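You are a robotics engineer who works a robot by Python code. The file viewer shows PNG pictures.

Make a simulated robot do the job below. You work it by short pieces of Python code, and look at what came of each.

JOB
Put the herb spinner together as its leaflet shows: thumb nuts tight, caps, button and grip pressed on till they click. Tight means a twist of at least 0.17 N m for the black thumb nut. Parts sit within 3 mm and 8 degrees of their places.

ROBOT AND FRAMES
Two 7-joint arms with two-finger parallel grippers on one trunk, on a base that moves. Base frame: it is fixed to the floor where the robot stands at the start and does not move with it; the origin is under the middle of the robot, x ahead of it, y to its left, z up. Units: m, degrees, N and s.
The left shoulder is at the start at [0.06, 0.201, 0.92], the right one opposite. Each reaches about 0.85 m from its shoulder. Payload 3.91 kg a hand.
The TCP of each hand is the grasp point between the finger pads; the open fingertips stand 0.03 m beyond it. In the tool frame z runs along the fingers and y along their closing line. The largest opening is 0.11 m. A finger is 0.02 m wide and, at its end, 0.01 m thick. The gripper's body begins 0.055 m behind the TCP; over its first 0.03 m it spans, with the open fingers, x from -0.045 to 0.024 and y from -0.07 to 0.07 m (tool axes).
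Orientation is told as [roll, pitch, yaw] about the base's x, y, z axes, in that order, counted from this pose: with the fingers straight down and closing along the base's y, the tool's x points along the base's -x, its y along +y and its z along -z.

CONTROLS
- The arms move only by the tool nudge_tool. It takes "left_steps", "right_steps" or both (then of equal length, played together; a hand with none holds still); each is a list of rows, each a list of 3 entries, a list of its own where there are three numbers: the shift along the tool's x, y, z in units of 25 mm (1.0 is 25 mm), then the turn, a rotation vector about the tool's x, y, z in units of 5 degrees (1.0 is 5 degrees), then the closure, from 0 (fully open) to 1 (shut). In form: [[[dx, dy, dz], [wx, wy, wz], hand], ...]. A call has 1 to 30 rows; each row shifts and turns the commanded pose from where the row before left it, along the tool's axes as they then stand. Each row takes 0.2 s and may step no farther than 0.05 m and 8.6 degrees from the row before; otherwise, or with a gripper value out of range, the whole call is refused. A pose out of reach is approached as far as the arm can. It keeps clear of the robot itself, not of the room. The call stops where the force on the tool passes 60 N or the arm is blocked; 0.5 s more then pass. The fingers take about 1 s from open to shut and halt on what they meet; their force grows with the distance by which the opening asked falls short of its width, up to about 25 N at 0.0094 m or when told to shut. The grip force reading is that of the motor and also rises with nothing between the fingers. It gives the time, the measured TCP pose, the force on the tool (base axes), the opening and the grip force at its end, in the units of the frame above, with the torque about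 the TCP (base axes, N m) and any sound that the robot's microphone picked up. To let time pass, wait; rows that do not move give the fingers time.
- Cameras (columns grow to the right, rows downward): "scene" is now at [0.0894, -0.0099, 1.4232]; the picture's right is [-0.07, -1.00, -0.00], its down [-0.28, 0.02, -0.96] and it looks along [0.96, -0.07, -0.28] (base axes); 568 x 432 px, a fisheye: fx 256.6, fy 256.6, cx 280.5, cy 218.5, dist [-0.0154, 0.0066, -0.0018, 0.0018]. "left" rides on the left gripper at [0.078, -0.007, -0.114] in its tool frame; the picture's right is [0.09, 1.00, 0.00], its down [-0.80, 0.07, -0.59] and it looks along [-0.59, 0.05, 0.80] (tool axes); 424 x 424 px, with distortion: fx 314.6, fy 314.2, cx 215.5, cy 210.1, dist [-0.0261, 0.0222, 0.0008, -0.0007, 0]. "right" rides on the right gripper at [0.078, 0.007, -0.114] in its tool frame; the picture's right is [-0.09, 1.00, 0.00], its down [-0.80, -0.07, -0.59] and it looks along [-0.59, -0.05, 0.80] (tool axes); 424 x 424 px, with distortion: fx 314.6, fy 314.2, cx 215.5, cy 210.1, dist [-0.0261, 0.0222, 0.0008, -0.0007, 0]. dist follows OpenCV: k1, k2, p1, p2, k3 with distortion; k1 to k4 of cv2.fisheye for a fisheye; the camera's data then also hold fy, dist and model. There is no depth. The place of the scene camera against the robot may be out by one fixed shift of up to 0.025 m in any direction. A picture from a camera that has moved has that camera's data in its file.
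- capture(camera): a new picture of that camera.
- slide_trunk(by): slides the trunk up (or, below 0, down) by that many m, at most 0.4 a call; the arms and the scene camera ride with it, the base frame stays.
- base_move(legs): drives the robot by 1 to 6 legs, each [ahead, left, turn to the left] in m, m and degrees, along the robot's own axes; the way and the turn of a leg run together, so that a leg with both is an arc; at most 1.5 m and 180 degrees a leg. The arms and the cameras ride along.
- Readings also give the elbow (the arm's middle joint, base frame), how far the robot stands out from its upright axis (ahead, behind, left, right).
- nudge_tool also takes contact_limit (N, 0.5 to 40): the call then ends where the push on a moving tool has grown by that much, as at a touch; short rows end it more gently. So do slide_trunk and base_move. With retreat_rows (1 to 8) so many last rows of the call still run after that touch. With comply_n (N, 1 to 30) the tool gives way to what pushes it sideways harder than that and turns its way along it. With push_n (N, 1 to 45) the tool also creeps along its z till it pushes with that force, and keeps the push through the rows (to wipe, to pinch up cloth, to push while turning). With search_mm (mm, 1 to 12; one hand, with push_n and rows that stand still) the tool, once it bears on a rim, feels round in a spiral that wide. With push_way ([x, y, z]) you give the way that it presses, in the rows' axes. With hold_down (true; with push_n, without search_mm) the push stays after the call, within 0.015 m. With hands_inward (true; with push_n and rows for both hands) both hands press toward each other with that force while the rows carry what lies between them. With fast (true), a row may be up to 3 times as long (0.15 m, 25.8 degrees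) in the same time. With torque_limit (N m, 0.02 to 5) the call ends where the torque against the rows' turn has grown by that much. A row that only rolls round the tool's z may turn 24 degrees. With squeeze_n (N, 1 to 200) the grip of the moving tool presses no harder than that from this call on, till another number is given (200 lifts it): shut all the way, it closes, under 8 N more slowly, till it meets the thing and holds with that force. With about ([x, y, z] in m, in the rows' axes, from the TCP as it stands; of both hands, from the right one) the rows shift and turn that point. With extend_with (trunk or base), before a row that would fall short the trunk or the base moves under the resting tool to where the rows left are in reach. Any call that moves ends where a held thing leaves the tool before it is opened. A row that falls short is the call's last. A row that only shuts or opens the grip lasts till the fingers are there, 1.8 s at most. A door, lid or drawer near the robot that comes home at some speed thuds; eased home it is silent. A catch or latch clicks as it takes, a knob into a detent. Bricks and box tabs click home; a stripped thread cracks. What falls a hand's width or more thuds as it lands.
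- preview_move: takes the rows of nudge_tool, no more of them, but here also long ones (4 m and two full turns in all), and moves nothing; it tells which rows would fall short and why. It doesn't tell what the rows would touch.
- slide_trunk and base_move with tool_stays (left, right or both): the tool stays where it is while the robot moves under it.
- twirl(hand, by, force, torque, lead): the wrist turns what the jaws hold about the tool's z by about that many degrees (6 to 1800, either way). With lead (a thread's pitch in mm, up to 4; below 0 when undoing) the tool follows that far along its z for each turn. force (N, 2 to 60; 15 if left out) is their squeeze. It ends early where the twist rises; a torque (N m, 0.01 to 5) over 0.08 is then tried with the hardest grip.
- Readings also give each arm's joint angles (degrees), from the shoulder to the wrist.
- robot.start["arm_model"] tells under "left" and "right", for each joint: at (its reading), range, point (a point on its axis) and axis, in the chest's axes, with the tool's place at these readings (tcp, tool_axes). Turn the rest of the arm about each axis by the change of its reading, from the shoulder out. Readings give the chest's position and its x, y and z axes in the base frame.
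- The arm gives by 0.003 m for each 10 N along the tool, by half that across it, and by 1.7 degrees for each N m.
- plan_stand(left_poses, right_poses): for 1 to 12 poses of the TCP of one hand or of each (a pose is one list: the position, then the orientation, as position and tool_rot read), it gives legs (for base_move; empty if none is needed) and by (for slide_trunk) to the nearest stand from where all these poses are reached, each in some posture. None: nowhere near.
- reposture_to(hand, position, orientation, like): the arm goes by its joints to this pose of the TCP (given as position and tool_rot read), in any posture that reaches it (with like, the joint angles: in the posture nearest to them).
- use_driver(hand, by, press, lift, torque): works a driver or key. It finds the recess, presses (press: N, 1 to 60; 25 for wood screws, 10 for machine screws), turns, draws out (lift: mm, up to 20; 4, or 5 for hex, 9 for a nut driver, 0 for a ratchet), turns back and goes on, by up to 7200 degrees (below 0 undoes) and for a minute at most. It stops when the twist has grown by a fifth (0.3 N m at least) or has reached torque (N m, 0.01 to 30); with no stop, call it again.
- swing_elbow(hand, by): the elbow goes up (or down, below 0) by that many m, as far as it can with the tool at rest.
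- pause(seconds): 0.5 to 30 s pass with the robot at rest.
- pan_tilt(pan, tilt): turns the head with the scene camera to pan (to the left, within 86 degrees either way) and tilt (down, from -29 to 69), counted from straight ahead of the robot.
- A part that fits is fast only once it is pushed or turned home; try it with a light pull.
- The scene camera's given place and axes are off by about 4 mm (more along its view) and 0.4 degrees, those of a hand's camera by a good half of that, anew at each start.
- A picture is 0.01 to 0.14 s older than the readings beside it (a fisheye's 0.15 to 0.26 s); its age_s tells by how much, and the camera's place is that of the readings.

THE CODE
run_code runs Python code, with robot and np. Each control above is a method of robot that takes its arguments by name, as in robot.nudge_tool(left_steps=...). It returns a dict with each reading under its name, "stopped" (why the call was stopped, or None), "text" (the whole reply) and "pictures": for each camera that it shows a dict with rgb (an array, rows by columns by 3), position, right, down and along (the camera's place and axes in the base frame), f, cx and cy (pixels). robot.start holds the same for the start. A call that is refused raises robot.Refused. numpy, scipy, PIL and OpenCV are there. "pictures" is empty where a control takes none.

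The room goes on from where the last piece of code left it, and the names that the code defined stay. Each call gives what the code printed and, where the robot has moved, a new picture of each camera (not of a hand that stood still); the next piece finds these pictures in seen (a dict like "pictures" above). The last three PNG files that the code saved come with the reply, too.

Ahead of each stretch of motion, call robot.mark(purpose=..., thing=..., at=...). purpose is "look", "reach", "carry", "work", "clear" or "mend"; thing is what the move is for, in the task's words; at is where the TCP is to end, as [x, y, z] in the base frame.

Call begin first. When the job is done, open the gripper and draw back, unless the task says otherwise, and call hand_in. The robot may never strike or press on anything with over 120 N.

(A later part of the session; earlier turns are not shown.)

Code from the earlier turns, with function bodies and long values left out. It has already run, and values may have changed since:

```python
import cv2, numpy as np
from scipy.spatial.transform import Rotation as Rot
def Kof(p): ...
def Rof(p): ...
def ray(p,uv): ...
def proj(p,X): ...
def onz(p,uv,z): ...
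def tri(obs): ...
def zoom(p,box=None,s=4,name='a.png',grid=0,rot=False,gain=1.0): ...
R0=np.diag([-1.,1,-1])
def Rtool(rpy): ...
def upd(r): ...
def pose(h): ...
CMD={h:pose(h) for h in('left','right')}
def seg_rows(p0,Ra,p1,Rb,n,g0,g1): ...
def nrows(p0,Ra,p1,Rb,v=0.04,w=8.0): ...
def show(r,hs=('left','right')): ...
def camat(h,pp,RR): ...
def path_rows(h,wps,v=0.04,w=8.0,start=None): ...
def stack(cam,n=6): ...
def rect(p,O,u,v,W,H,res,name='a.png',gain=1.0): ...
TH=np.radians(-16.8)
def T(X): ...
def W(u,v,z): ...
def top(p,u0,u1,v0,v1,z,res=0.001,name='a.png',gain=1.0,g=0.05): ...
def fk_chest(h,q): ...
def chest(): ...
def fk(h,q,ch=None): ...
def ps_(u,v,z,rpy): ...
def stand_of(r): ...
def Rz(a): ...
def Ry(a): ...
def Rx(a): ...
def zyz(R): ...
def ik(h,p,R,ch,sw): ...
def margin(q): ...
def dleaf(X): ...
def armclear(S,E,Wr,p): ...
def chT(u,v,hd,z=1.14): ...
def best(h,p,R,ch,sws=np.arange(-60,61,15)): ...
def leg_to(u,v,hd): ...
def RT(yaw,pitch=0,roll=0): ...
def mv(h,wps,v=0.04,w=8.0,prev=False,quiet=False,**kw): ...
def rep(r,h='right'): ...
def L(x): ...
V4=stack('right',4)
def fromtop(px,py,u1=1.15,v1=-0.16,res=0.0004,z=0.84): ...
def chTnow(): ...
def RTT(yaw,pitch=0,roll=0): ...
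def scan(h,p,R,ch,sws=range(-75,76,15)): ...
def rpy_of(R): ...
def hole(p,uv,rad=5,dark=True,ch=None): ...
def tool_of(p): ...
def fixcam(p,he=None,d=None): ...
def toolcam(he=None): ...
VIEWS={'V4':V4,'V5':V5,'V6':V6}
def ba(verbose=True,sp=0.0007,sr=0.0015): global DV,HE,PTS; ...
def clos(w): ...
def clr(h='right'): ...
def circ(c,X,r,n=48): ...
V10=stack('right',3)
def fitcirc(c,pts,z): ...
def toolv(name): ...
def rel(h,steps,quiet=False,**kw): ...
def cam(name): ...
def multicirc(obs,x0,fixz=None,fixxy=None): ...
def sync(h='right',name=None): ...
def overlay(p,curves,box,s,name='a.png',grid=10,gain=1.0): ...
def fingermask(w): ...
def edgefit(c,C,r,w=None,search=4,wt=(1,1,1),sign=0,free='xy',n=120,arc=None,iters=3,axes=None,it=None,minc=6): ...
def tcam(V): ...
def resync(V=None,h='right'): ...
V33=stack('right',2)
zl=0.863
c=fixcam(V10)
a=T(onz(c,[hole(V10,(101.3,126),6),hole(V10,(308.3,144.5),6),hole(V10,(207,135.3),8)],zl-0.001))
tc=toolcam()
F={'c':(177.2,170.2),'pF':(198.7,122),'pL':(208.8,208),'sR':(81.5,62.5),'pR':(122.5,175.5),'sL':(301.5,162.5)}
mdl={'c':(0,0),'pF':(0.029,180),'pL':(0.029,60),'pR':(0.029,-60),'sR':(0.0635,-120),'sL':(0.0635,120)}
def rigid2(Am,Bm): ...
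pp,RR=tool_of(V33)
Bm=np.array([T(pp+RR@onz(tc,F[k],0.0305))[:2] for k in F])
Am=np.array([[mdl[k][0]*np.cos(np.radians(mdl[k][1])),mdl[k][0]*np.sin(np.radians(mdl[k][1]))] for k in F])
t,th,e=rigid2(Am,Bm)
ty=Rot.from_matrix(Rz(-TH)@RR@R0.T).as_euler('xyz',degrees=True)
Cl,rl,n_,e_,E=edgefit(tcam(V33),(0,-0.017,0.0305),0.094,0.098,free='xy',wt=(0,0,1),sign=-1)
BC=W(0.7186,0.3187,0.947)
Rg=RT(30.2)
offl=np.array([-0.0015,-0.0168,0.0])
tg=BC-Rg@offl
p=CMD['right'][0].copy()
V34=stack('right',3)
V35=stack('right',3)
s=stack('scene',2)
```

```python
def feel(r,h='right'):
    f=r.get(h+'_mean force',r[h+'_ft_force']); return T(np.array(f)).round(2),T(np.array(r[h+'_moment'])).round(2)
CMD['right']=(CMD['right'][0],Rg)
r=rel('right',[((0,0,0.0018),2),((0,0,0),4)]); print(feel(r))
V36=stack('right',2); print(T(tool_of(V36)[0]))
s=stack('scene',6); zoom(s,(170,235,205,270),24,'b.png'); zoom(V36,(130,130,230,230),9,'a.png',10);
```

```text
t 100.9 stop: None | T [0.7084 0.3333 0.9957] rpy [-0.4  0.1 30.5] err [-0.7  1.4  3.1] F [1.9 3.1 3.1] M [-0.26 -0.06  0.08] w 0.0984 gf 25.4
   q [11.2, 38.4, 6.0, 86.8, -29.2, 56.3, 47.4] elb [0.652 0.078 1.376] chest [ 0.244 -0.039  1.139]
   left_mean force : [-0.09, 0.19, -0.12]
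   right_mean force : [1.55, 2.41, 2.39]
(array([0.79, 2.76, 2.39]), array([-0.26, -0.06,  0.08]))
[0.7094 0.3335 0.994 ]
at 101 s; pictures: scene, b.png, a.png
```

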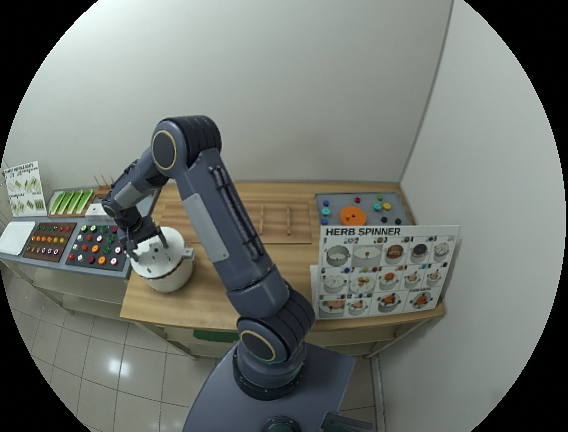

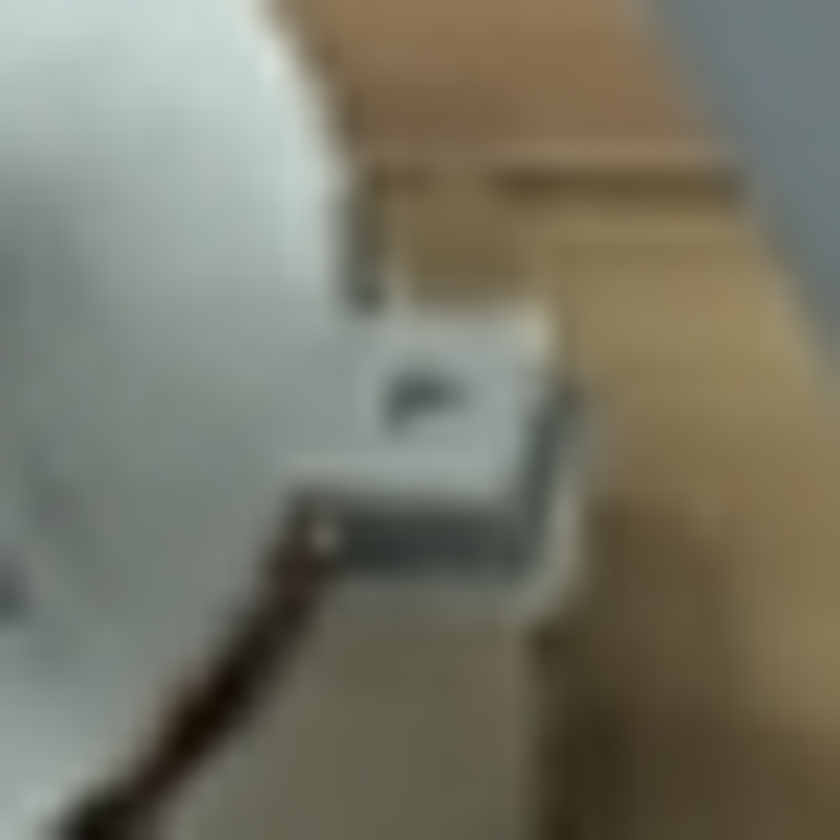

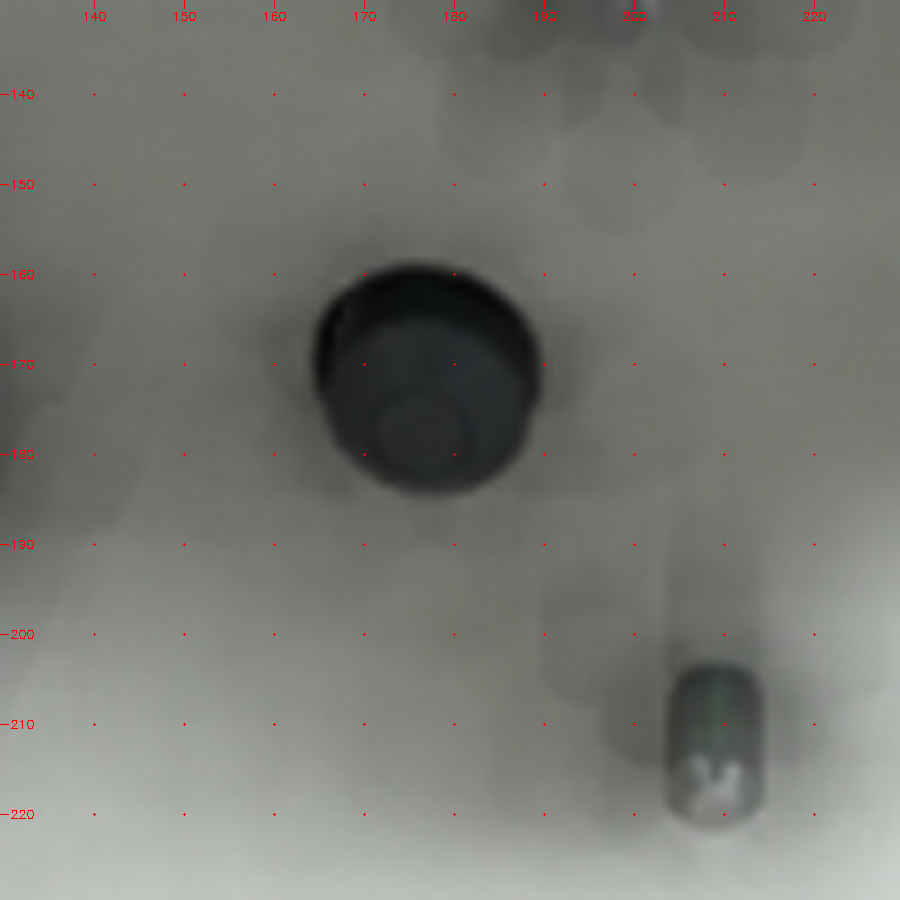

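```python
p=CMD['right'][0]+W(0.0003,0.0012,0); Rg=RT(30.35)
r=mv('right',[(p,Rg,None,2),(p+[0,0,-0.016],Rg,None,10)],contact_limit=5); print(feel(r))
V37=stack('right',2); print(T(tool_of(V37)[0]))
s=stack('scene',2); zoom(s,(100,200,230,310),8,'b.png');
```

```text
t 104.0 stop: stopped in row 12 (right hand): the force on the tool changed by as much as was asked; the commanded pose now lies on the row's line, as far along as the tool got | T [0.707  0.3342 0.9792] rpy [-0.4  0.  30.4] err [0. 0. 0.] F [-0.2  0.4 -1.6] M [ 0.12 -0.06  0.  ] w 0.0984 gf 25.2
   q [11.3, 39.9, 5.3, 87.1, -29.6, 54.3, 47.9] elb [0.657 0.083 1.369] chest [ 0.244 -0.039  1.139]
   stopped in row 12 (right hand) : the force on the tool changed by as much as was asked; the commanded pose now lies on the row's line, as far along as the tool got
(array([-0.21,  0.35, -1.6 ]), array([ 0.12, -0.06,  0.  ]))
[0.7095 0.3345 0.9817]
at 104 s; pictures: scene, right, b.png
```

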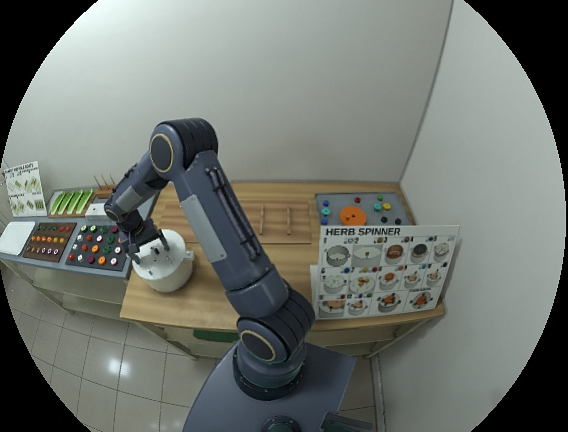

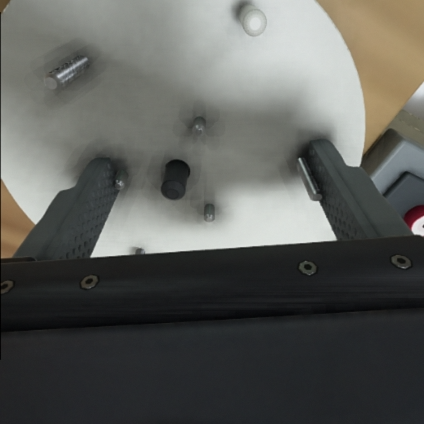

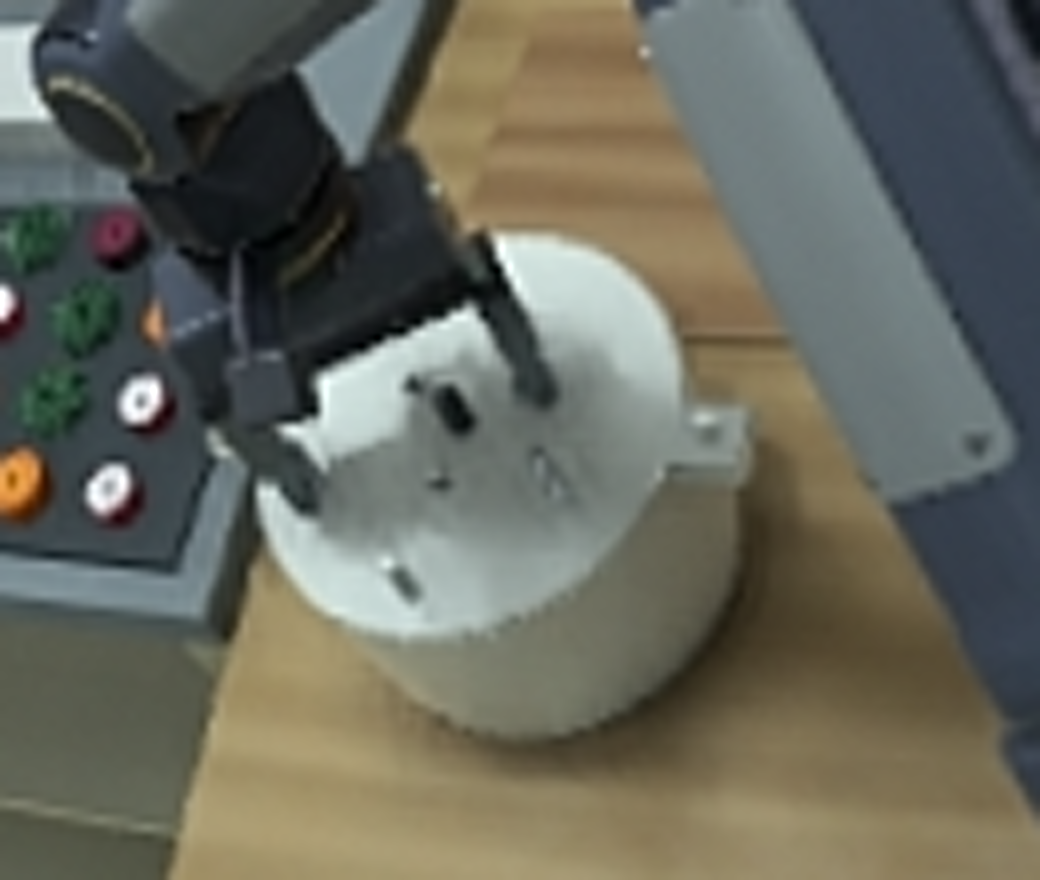

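```python
robot.mark(purpose='clear',thing='lid',at=L(W(0.72,0.29,1.06)))
resync(V37)
r=rel('right',[((0,0,0),1,0.0)],quiet=True); p=CMD['right'][0].copy()
r=mv('right',[(p+[0,0,0.02],None,None,1),(p+[0,0,0.05],None,None,1),(W(0.72,0.27,1.075),RT(45),clos(0.04),3)])
V38=stack('right',4); VIEWS['V38']=V38; print(T(tool_of(V38)[0])); zoom(V38,(0,0,424,260),3.5,'a.png',20)
c=fixcam(V10); c4=fixcam(V4)
for z in (0.858,0.862): print(z,'b1',T(onz(c,(26,107),z)),T(onz(c4,proj(V4,fromtop(175,558)),z)),'b2',T(onz(c,(32.5,186),z)))
print('t3',T(onz(c,hole(V10,(24,149),5),0.8675)))
for z in (0.85,0.855): print('rim',T(onz(c,[(35,70),(55,150)],z)),T(onz(c4,[proj(V4,fromtop(143,558)),proj(V4,fromtop(150,800))],z)))
zoom(V10,(0,70,90,230),7,'b.png',10);
```

```text
t 106.3 stop: None | T [0.7221 0.2684 1.0761] rpy [ 0.5 -0.3 45. ] err [ 2.1 -1.6  1.1] F [ 1.2 -0.4 -0.8] M [0.01 0.01 0.01] w 0.0398 gf 0.1
   q [16.6, 22.9, 9.5, 93.4, -26.1, 63.1, 26.4] elb [0.634 0.    1.421] chest [ 0.244 -0.04   1.139]
[0.7226 0.2686 1.0744]
0.858 b1 [ 0.9217 -0.2343  0.858 ] [ 0.9235 -0.2309  0.858 ] b2 [ 1.0175 -0.252   0.858 ]
0.862 b1 [ 0.9202 -0.2321  0.862 ] [ 0.9222 -0.2323  0.862 ] b2 [ 1.0148 -0.2495  0.862 ]
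t3 [ 0.9645 -0.2432  0.8675]
rim [[ 0.8872 -0.2205  0.85  ]
 [ 0.972  -0.2194  0.85  ]] [[ 0.926  -0.2155  0.85  ]
 [ 0.831  -0.2183  0.85  ]]
rim [[ 0.8859 -0.218   0.855 ]
 [ 0.9693 -0.2168  0.855 ]] [[ 0.9244 -0.2174  0.855 ]
 [ 0.8305 -0.2202  0.855 ]]
at 106 s; pictures: scene, right, a.png, b.png
```

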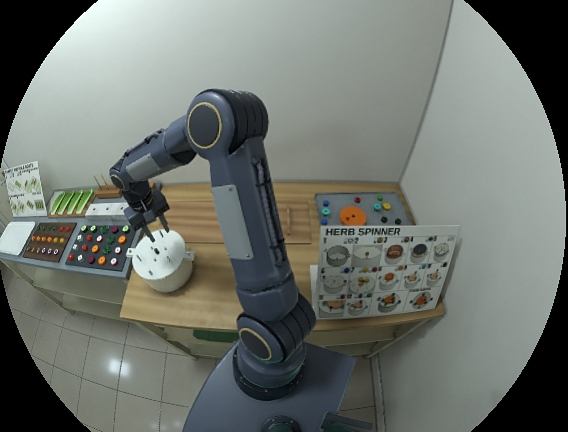

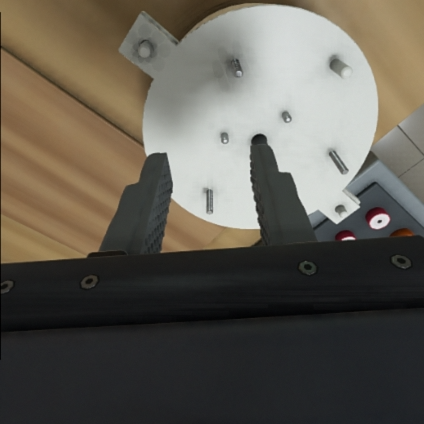

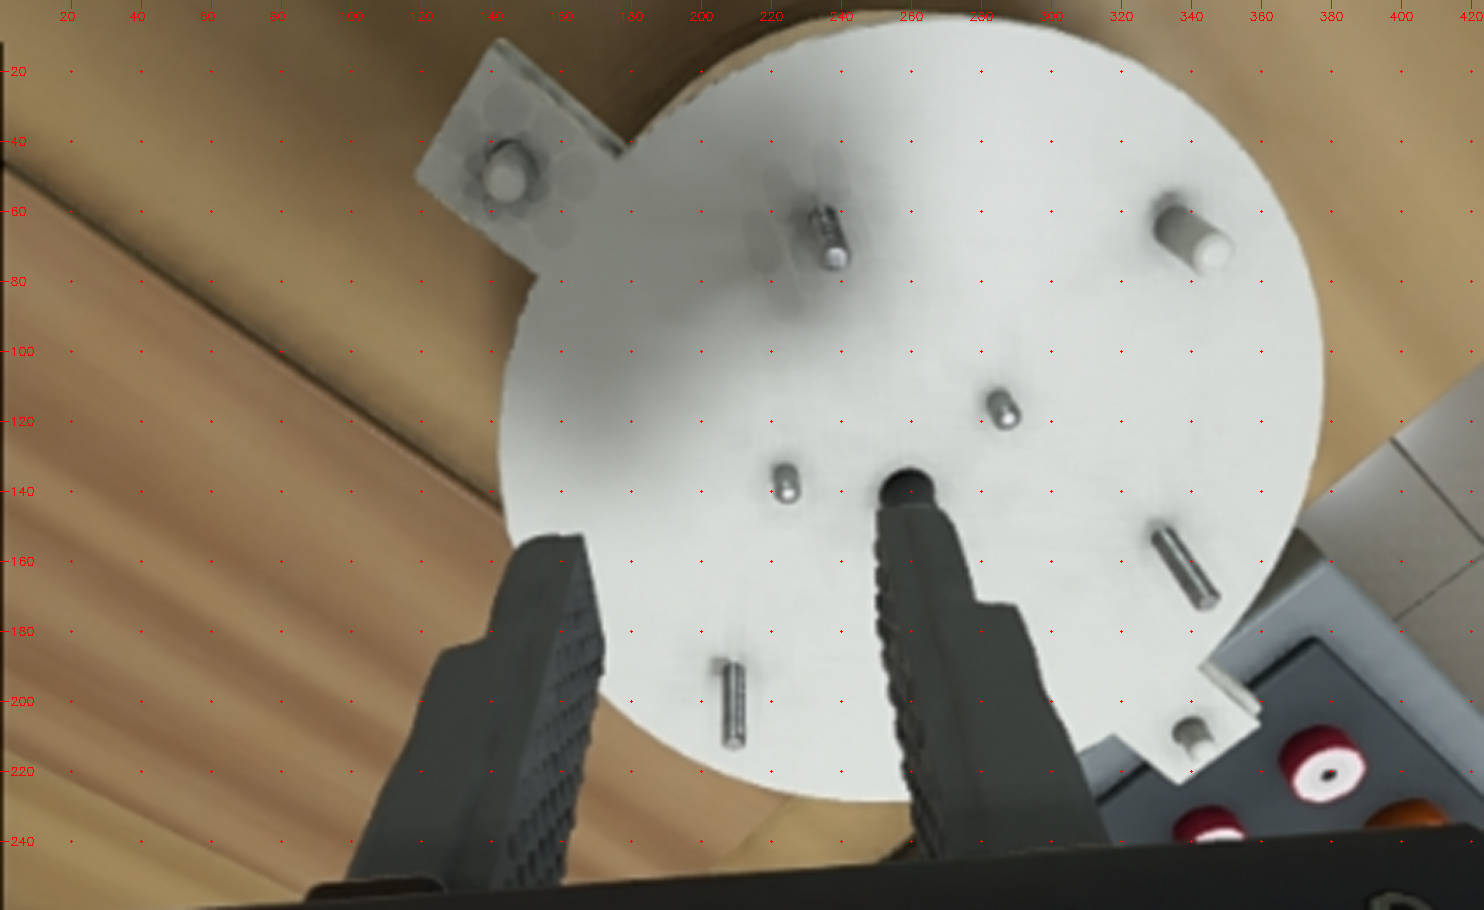

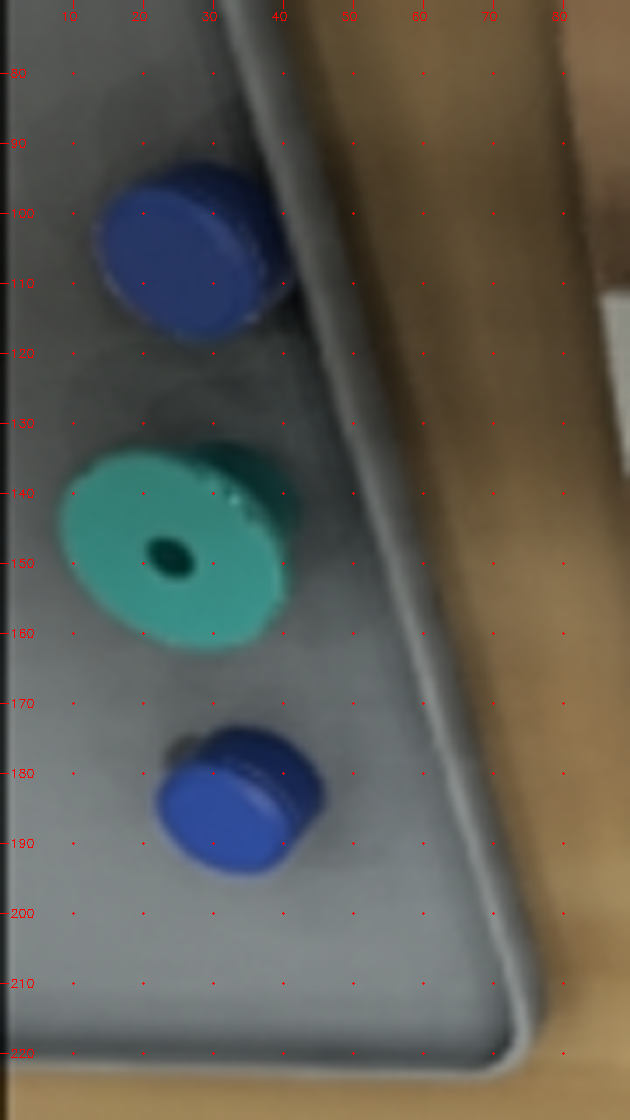

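```python
c=fixcam(V38); Cl,rl,n_,e_,E=edgefit(c,np.r_[BC[:2],0.9505],0.094,0.04,free='xyz',wt=(0,0,1),sign=-1); print('lid',T(Cl),n_,e_)
for nm,uv,z in [('N top',(143.8,51.2),0.962),('N base',(145.5,47.5),0.9505),('F base',(339.5,208.5),0.9505),('post base',(335.3,63.5),0.9505),('post top',(346.3,71.8),0.98),('sRb',(235.2,62.5),0.9505),('sLb',(331.5,153),0.9505),('sBb',(209.3,191.5),0.9505),('pF',(285.3,114.5),0.9505),('pR',(224,135.5),0.9505),('c',(258.7,140.2),0.9505)]:
    d=T(onz(c,uv,Cl[2]+z-0.9505)-Cl); print(nm,np.hypot(*d[:2]).round(4),np.degrees(np.arctan2(d[1],d[0])).round(2))
resync(V38)
Rg=RT(90); X=W(0.9205,-0.2335,0.861)
robot.mark(purpose='reach',thing='blue cap',at=L([X[0],X[1],0.879]))
r=mv('right',[(W(0.86,0.03,1.05),RT(68),clos(0.03)),(W(0.915,-0.2,0.98),RT(88)),((X[0],X[1],0.935),Rg,None,2),((X[0],X[1],0.925),Rg,None,2)],v=0.045,prev=True); clr()
V39=stack('right',3); VIEWS['V39']=V39; print(T(tool_of(V39)[0])); zoom(V39,(110,70,290,210),6,'a.png',10);
```

```text
lid [0.719  0.318  0.9502] 85 0.11
N top 0.1073 -89.9
N base 0.1081 -89.78
F base 0.1086 89.86
post base 0.077 179.63
post top 0.0761 -178.12
sRb 0.0631 -120.2
sLb 0.0635 119.53
sBb 0.0641 0.26
pF 0.0288 178.89
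pR 0.0288 -59.19
c 0.0004 -125.57
t 110.7 stop: None | T [ 0.9195 -0.2339  0.9249] rpy [ 0.2  0.1 90.1] err [-1.  -0.4 -0.1] F [0.1 0.1 0. ] M [ 0.02 -0.02  0.01] w 0.03 gf 0.0
   q [88.4, 32.8, 1.1, 80.6, -2.2, 46.6, -108.9] elb [ 0.703 -0.161  1.345] chest [ 0.247 -0.041  1.141]
   leaflet clearance 0.169 swivel 1 reach 0.496
[ 0.9207 -0.2329  0.9245]
at 111 s; pictures: scene, right, a.png
```

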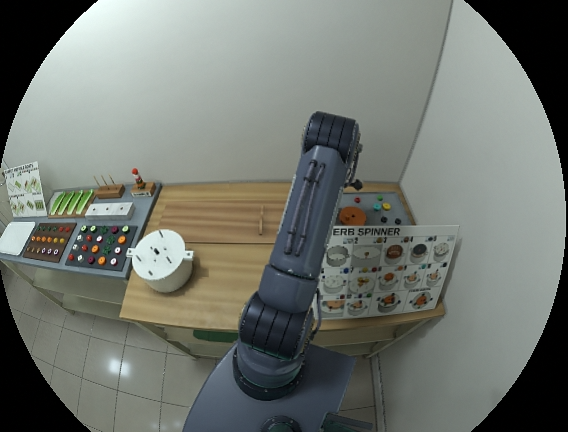

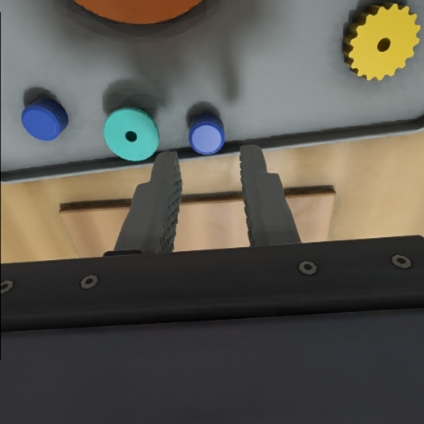

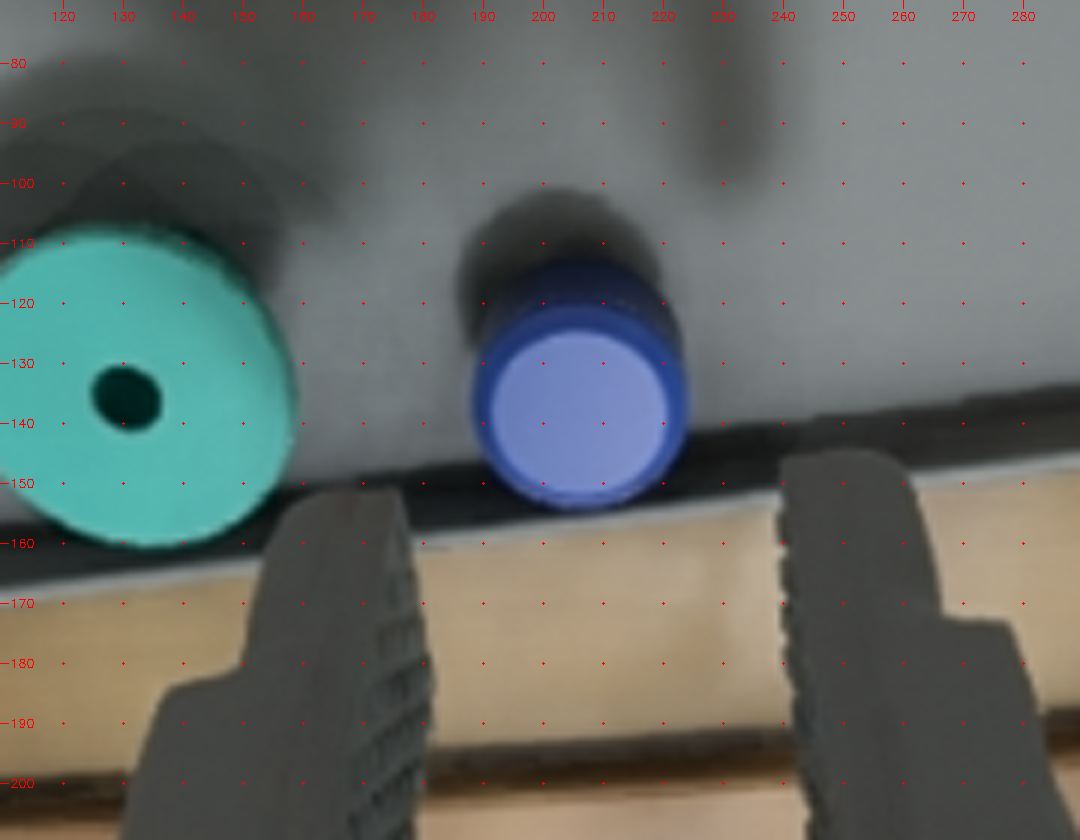

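```python
c=fixcam(V39); pp,RR=tool_of(V39); ZF=0.8445
for z in (0.858,0.860,0.862,0.864):
    Ct,rt_,n_,e_,E=edgefit(c,onz(c,(206,138.2),z),0.009,0.03,free='xyr',wt=(1,1,0),sign=-1,search=2); 
    Co,ro,_,_,_=edgefit(c,Ct-[0,0,0.002],0.011,0.03,free='xyr',wt=(-1,-1,2),sign=-1,search=2,arc=lambda E:E[:,1]>130)
    print(z,T(Ct),rt_.round(4),T(Co),ro.round(4),'bottom edge v',circ(c,np.r_[Ct[:2],ZF],ro,200)[:,1].min().round(1))
Ct3,r3,n_,e_,E=edgefit(c,onz(c,(130.5,136),0.8675),0.0165,0.03,free='xyr',wt=(-1,1,0.5),sign=-1); print('t3',T(Ct3),r3,n_,e_)
print('rim foot',T(onz(c,[(230,140.5),(165,149.5)],ZF)),'rim top',T(onz(c,[(230,152.5),(185,158.3)],0.855)))
print('y3',T(onz(c,hole(V39,(384,44),8),0.857)),'b2',T(onz(c,(42,121),0.861)))
```

```text
0.858 [ 0.9232 -0.2321  0.858 ] 0.0089 [ 0.9231 -0.2319  0.856 ] 0.0112 bottom edge v 113.4
0.86 [ 0.9231 -0.233   0.86  ] 0.0088 [ 0.923  -0.2328  0.858 ] 0.0111 bottom edge v 112.2
0.862 [ 0.9229 -0.2339  0.862 ] 0.0087 [ 0.9229 -0.2336  0.86  ] 0.0109 bottom edge v 111.0
0.864 [ 0.9228 -0.2347  0.864 ] 0.0086 [ 0.9228 -0.2345  0.862 ] 0.0108 bottom edge v 109.8
t3 [ 0.9656 -0.2419  0.8675] 0.015833975198426508 109 0.2
rim foot [[ 0.9083 -0.2237  0.8445]
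 [ 0.9523 -0.2211  0.8445]] rim top [[ 0.909  -0.2202  0.855 ]
 [ 0.9384 -0.2186  0.855 ]]
y3 [ 0.8253 -0.2763  0.857 ] b2 [ 1.017  -0.2531  0.861 ]
at 111 s; pictures: none, as the robot has not moved
```

```python
def aim(V,h='right'):
    """correct my idea of the commanded pose by the camera's measured place (after slow moves they agree)"""
    pp,RR=tool_of(V); p,R=CMD[h]; CMD[h]=(0.5*(pp+0.5*(pose(h)[0]+p)),R)
aim(V39)
tg=W(0.9215,-0.2342,0.878)
r=mv('right',[(tg+[0,0,0.024],Rg,clos(0.0266),2)],quiet=True)
r=mv('right',[(tg,Rg,None,6)],contact_limit=3)
V40=stack('right',2); zoom(V40,(110,100,290,240),6,'a.png',10)
if r['stopped'] is None:
    r=rel('right',[((0,0,0),1,1.0)])
    V41=stack('right',2); zoom(V41,(160,120,260,220),9,'b.png',10); print(T(tool_of(V41)[0]))
```

```text
t 113.3 stop: None | T [ 0.9206 -0.2355  0.8781] rpy [ 0.3  0.1 90.1] err [-0.9 -1.3  0.1] F [-0.  -0.2 -0.2] M [-0.01 -0.    0.01] w 0.0269 gf 0.1
   q [88.6, 38.6, 1.0, 79.4, -2.3, 42.0, -109.0] elb [ 0.724 -0.169  1.316] chest [ 0.247 -0.041  1.141]
t 114.1 stop: None | T [ 0.9207 -0.2356  0.8781] rpy [ 0.3  0.2 90.2] err [-0.8 -1.4  0.1] F [-0.9  0.  -0.2] M [ 0.03 -0.   -0.03] w 0.0207 gf 24.8
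   q [88.6, 38.7, 1.0, 79.3, -2.3, 42.1, -109.0] elb [ 0.724 -0.169  1.316] chest [ 0.247 -0.041  1.141]
   left_mean force : [-0.07, 0.08, -0.08]
   right_mean force : [0.07, 0.09, 0.16]
[ 0.9204 -0.235   0.8781]
at 114 s; pictures: scene, right, a.png, b.png
```

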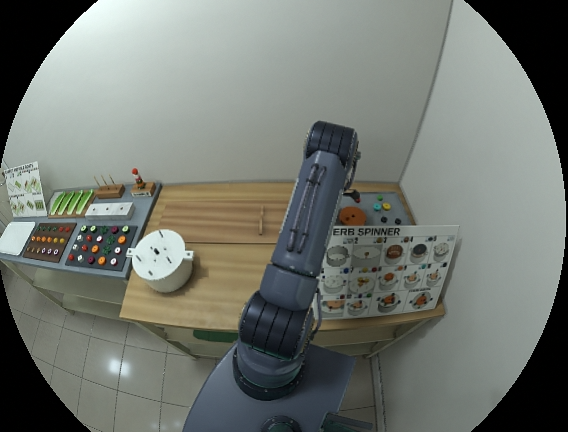

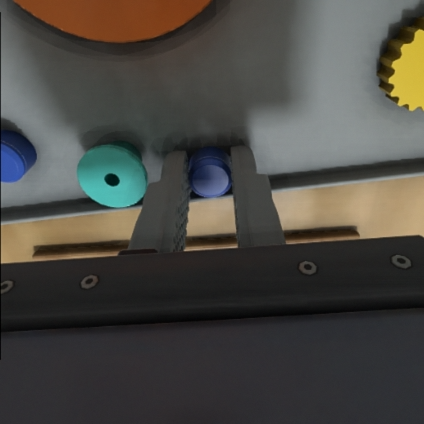

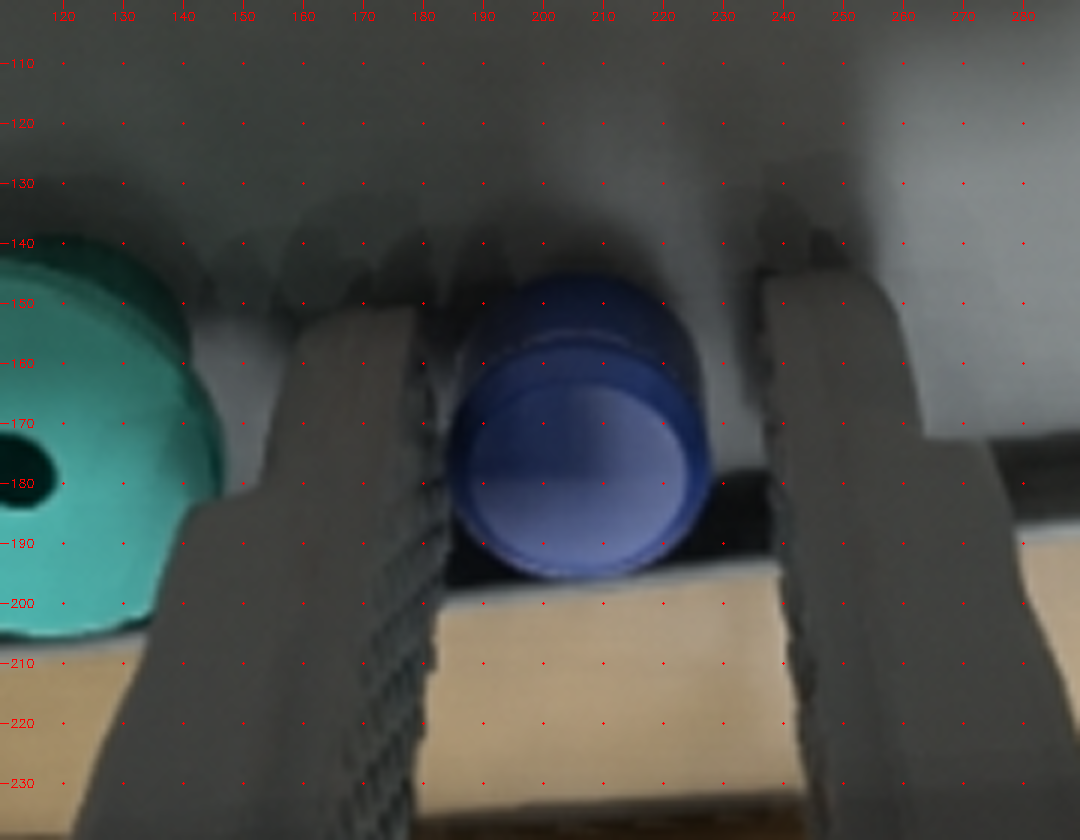

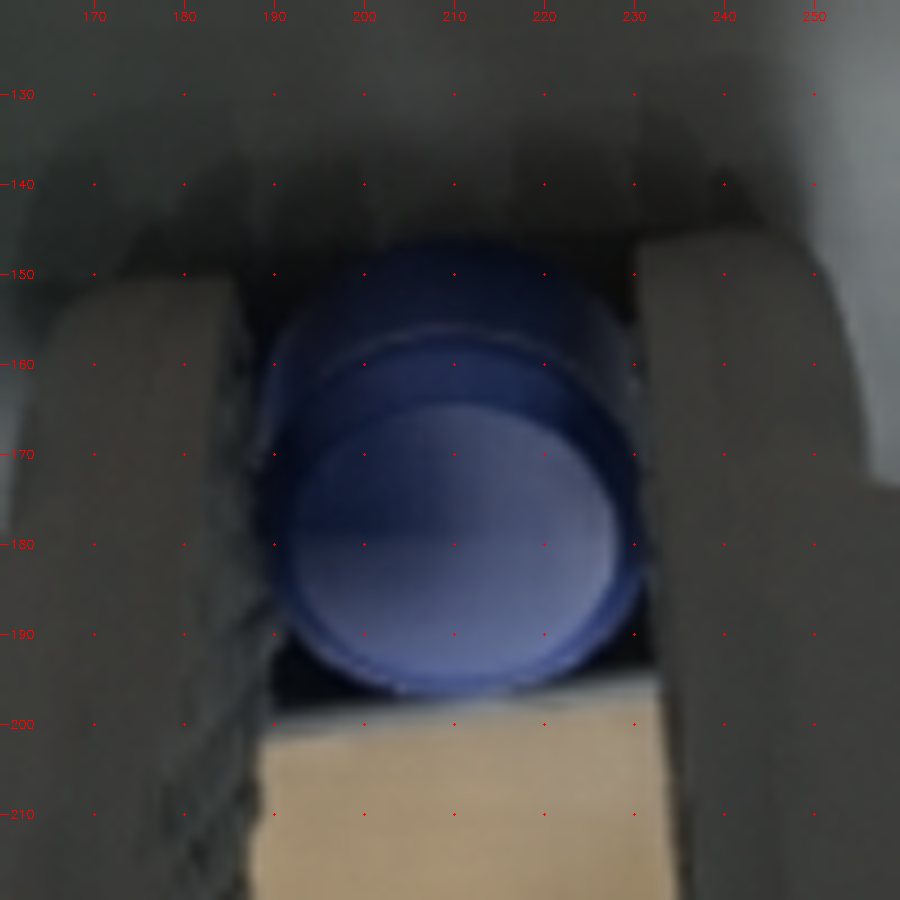

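```python
tc=toolcam(); offc=onz(tc,(209.9,179.5),0.0176); print(offc)
STN=W(0.7194,0.2098,0.962); Rg=RT(65); tg=STN-Rg@np.array([offc[0],offc[1],0]); resync(V41); p=CMD['right'][0].copy()
robot.mark(purpose='carry',thing='blue cap',at=L([tg[0],tg[1],0.984]))
r=mv('right',[(p+[0,0,0.035],RT(90),None,2),(W(0.90,-0.16,0.99),RT(88)),(W(0.82,0.03,1.05),RT(78)),((tg[0]+0.008,tg[1]-0.02,1.045),Rg),((tg[0],tg[1],1.032),Rg,None,2),((tg[0],tg[1],1.026),Rg,None,2)],v=0.045,prev=True); clr()
V42=stack('right',4); VIEWS['V42']=V42; c=fixcam(V42); print(T(tool_of(V42)[0]))
overlay(V42,[circ(c,STN,0.004,16),circ(c,STN-[0,0,0.0117],0.0045,16)],(160,100,260,200),9,'a.png'); zoom(V42,(0,0,424,260),3,'b.png',20);
```

```text
[-0.0009  0.0001  0.0176]
t 118.8 stop: None | T [0.7203 0.2087 1.0253] rpy [-0.2  0.  65. ] err [ 1.2 -0.2 -0.7] F [-1.2  0.1  0.6] M [ 0.01  0.02 -0.02] w 0.0207 gf 24.4
   q [27.0, 20.2, 13.1, 106.3, -30.8, 52.7, 6.6] elb [ 0.641 -0.027  1.42 ] chest [ 0.245 -0.04   1.141]
   leaflet clearance 0.268 swivel 25 reach 0.39
[0.7215 0.2102 1.0252]
at 119 s; pictures: scene, right, a.png, b.png
```

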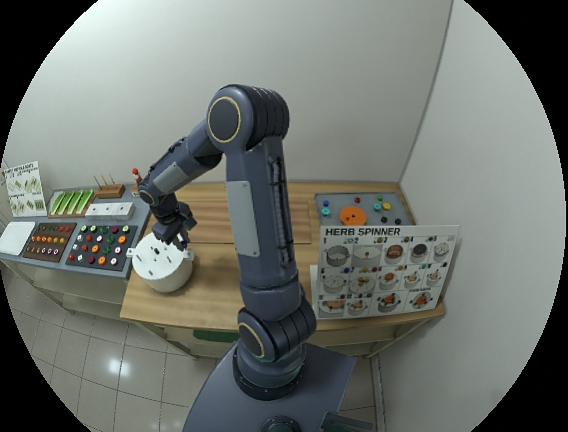

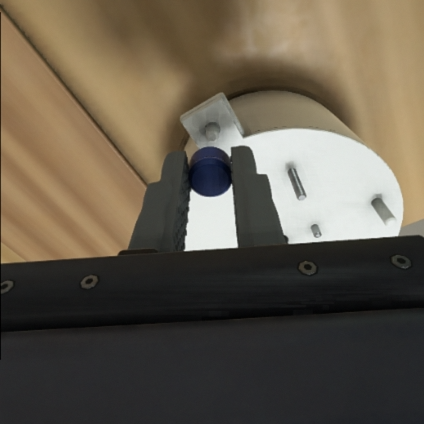

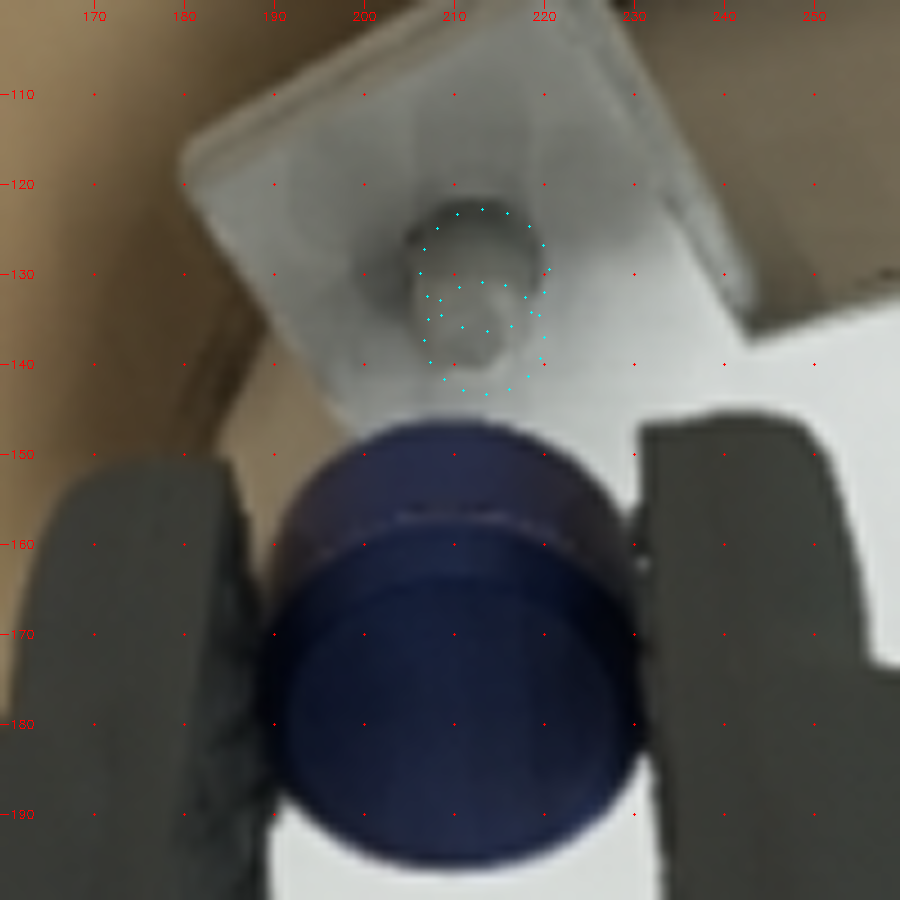

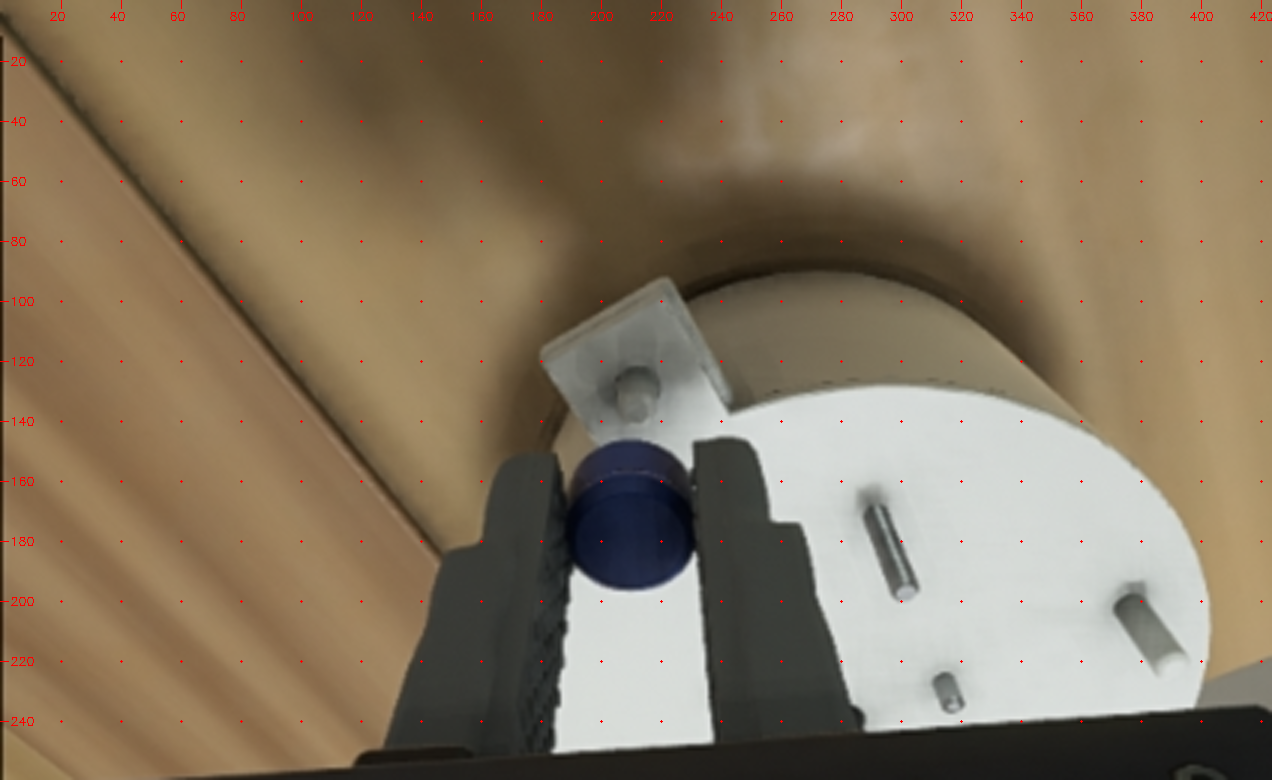

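```python
def relcorr(V,Xw,off):
    """world shift that brings the held point (tool offset off) over Xw, by picture V"""
    pp,RR=tool_of(V); q=pp+RR@np.array(off); return np.r_[Xw[:2]-q[:2],0]
S=0.5*(onz(c,(211.8,136.2),0.962)+onz(c,(212,128.5),0.9503)); print(T(S))
d=relcorr(V42,S,[offc[0],offc[1],0.0336]); print(T(d)*1000)
p=CMD['right'][0]+d
r=mv('right',[(np.r_[p[:2],1.002],Rg,None,3)],quiet=True)
r=mv('right',[(np.r_[p[:2],0.982],Rg,None,10)],contact_limit=4); print(feel(r))
V43=stack('right',2); print(T(tool_of(V43)[0])); zoom(V43,(160,110,260,210),9,'a.png',10);
```

```text
[0.7198 0.2088 0.9562]
[-2.0941 -2.1568  0.    ]
t 122.5 stop: stopped in row 10 (right hand): the force on the tool changed by as much as was asked; the commanded pose now lies on the row's line, as far along as the tool got | T [0.7183 0.2078 0.9842] rpy [-0.2 -0.3 64.9] err [0. 0. 0.] F [0.4 2.6 0.2] M [ 0.05 -0.03  0.  ] w 0.0207 gf 24.8
   q [27.0, 24.5, 10.8, 108.8, -34.2, 45.6, 9.2] elb [ 0.655 -0.009  1.406] chest [ 0.245 -0.039  1.141]
   stopped in row 10 (right hand) : the force on the tool changed by as much as was asked; the commanded pose now lies on the row's line, as far along as the tool got
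(array([0.36, 2.62, 0.2 ]), array([ 0.05, -0.03,  0.  ]))
[0.7184 0.2081 0.9851]
at 122 s; pictures: scene, right, a.png
```

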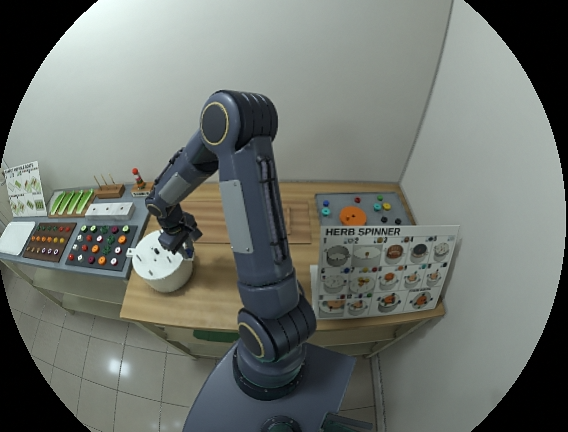

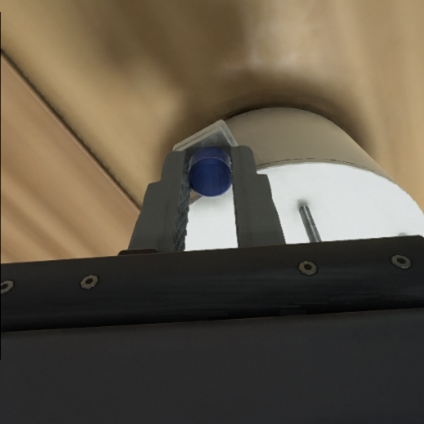

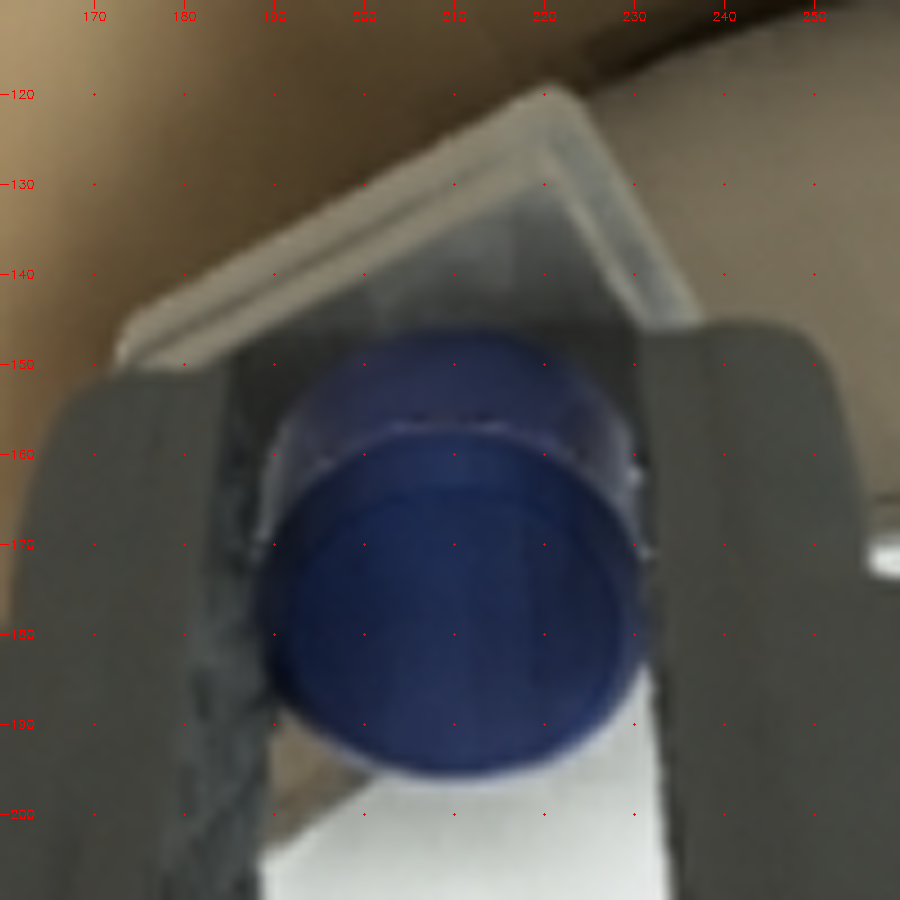

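```python
robot.mark(purpose='work',thing='blue cap',at=L(CMD['right'][0]-[0,0,0.001]))
CMD['right']=(CMD['right'][0],Rg)
dv=Rg.T@W(0,0.0005,0)
r=rel('right',[((dv[0],dv[1],0),1),((0,0,0),7)],push_n=18); print(feel(r)); print([l for l in r['text'].split('\n') if 'sound' in l.lower() or 'click' in l.lower()])
V44=stack('right',2); print(T(tool_of(V44)[0])); zoom(V44,(160,110,260,210),9,'a.png',10);
```

```text
t 124.2 stop: None | T [0.718  0.2083 0.982 ] rpy [-0.2 -0.5 65.1] err [0. 0. 0.] F [ 1.9  0.5 16.9] M [ 0.02 -0.02 -0.06] w 0.0207 gf 25.1
   q [26.9, 24.8, 10.6, 108.8, -34.4, 45.2, 9.3] elb [ 0.652 -0.011  1.406] chest [ 0.244 -0.04   1.14 ]
   left_mean force : [-0.41, 0.08, 0.07]
   right_mean force : [1.51, 0.14, 17.42]
   heard : snap
(array([ 1.41,  0.57, 17.42]), array([ 0.02, -0.02, -0.06]))
[]
[0.719  0.2098 0.9843]
at 124 s; pictures: scene, a.png
```

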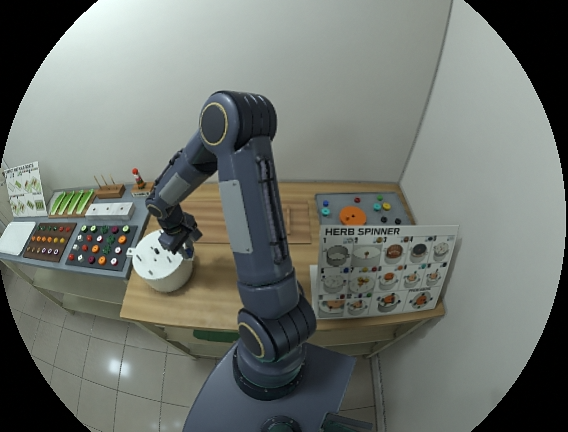

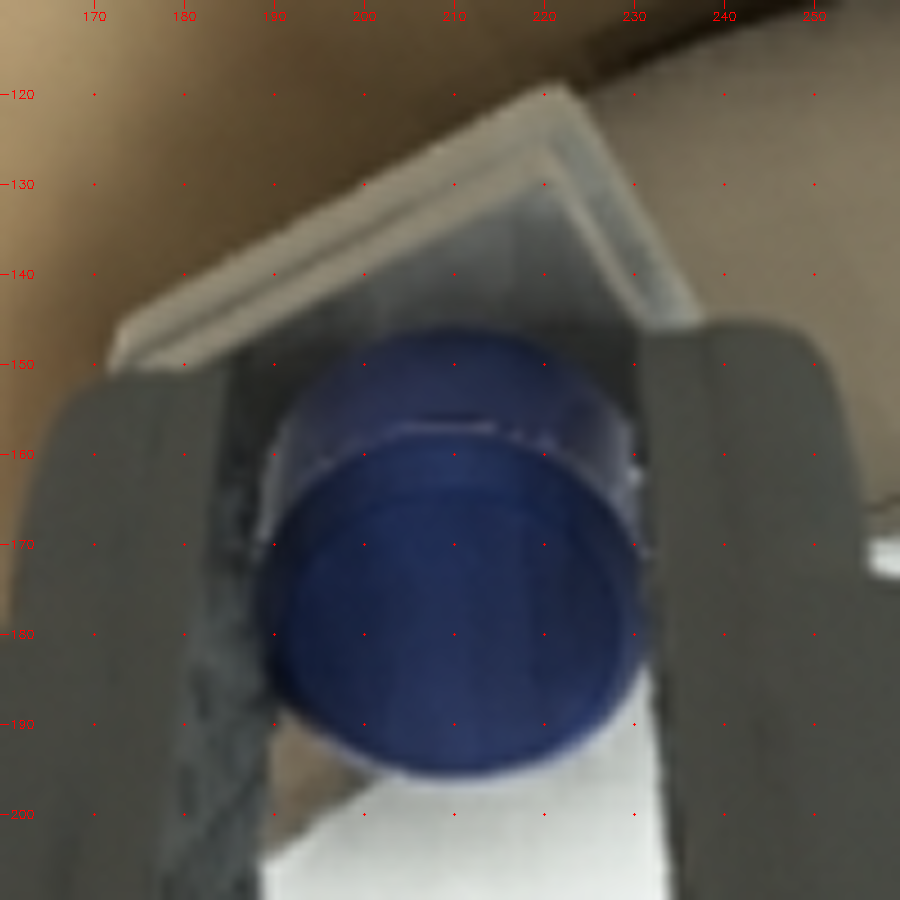

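```python
def pulltest(F0,pull=2.5):
    r=rel('right',[((0,0,-(F0+0.3*pull)*0.0003),3),((0,0,0),2)],quiet=True); f=feel(r)[0]; print('eased',f,T(pose('right')[0]))
    if f[2]>-pull+0.6:
        r=rel('right',[((0,0,-(f[2]+pull)*0.00032),1),((0,0,0),3)],quiet=True); f=feel(r)[0]; print('pull',f,T(pose('right')[0]),r.get('heard'))
    return f
f=pulltest(17.4)
V45=stack('right',2); print(T(tool_of(V45)[0])); zoom(V45,(160,110,260,210),9,'a.png',10);
```

```text
eased [0.86 2.21 6.83] [0.7181 0.2084 0.982 ]
pull [ 2.04  3.09 -1.08] [0.7184 0.2073 0.9826] None
[0.717  0.2086 0.9836]
at 126 s; pictures: scene, a.png
```

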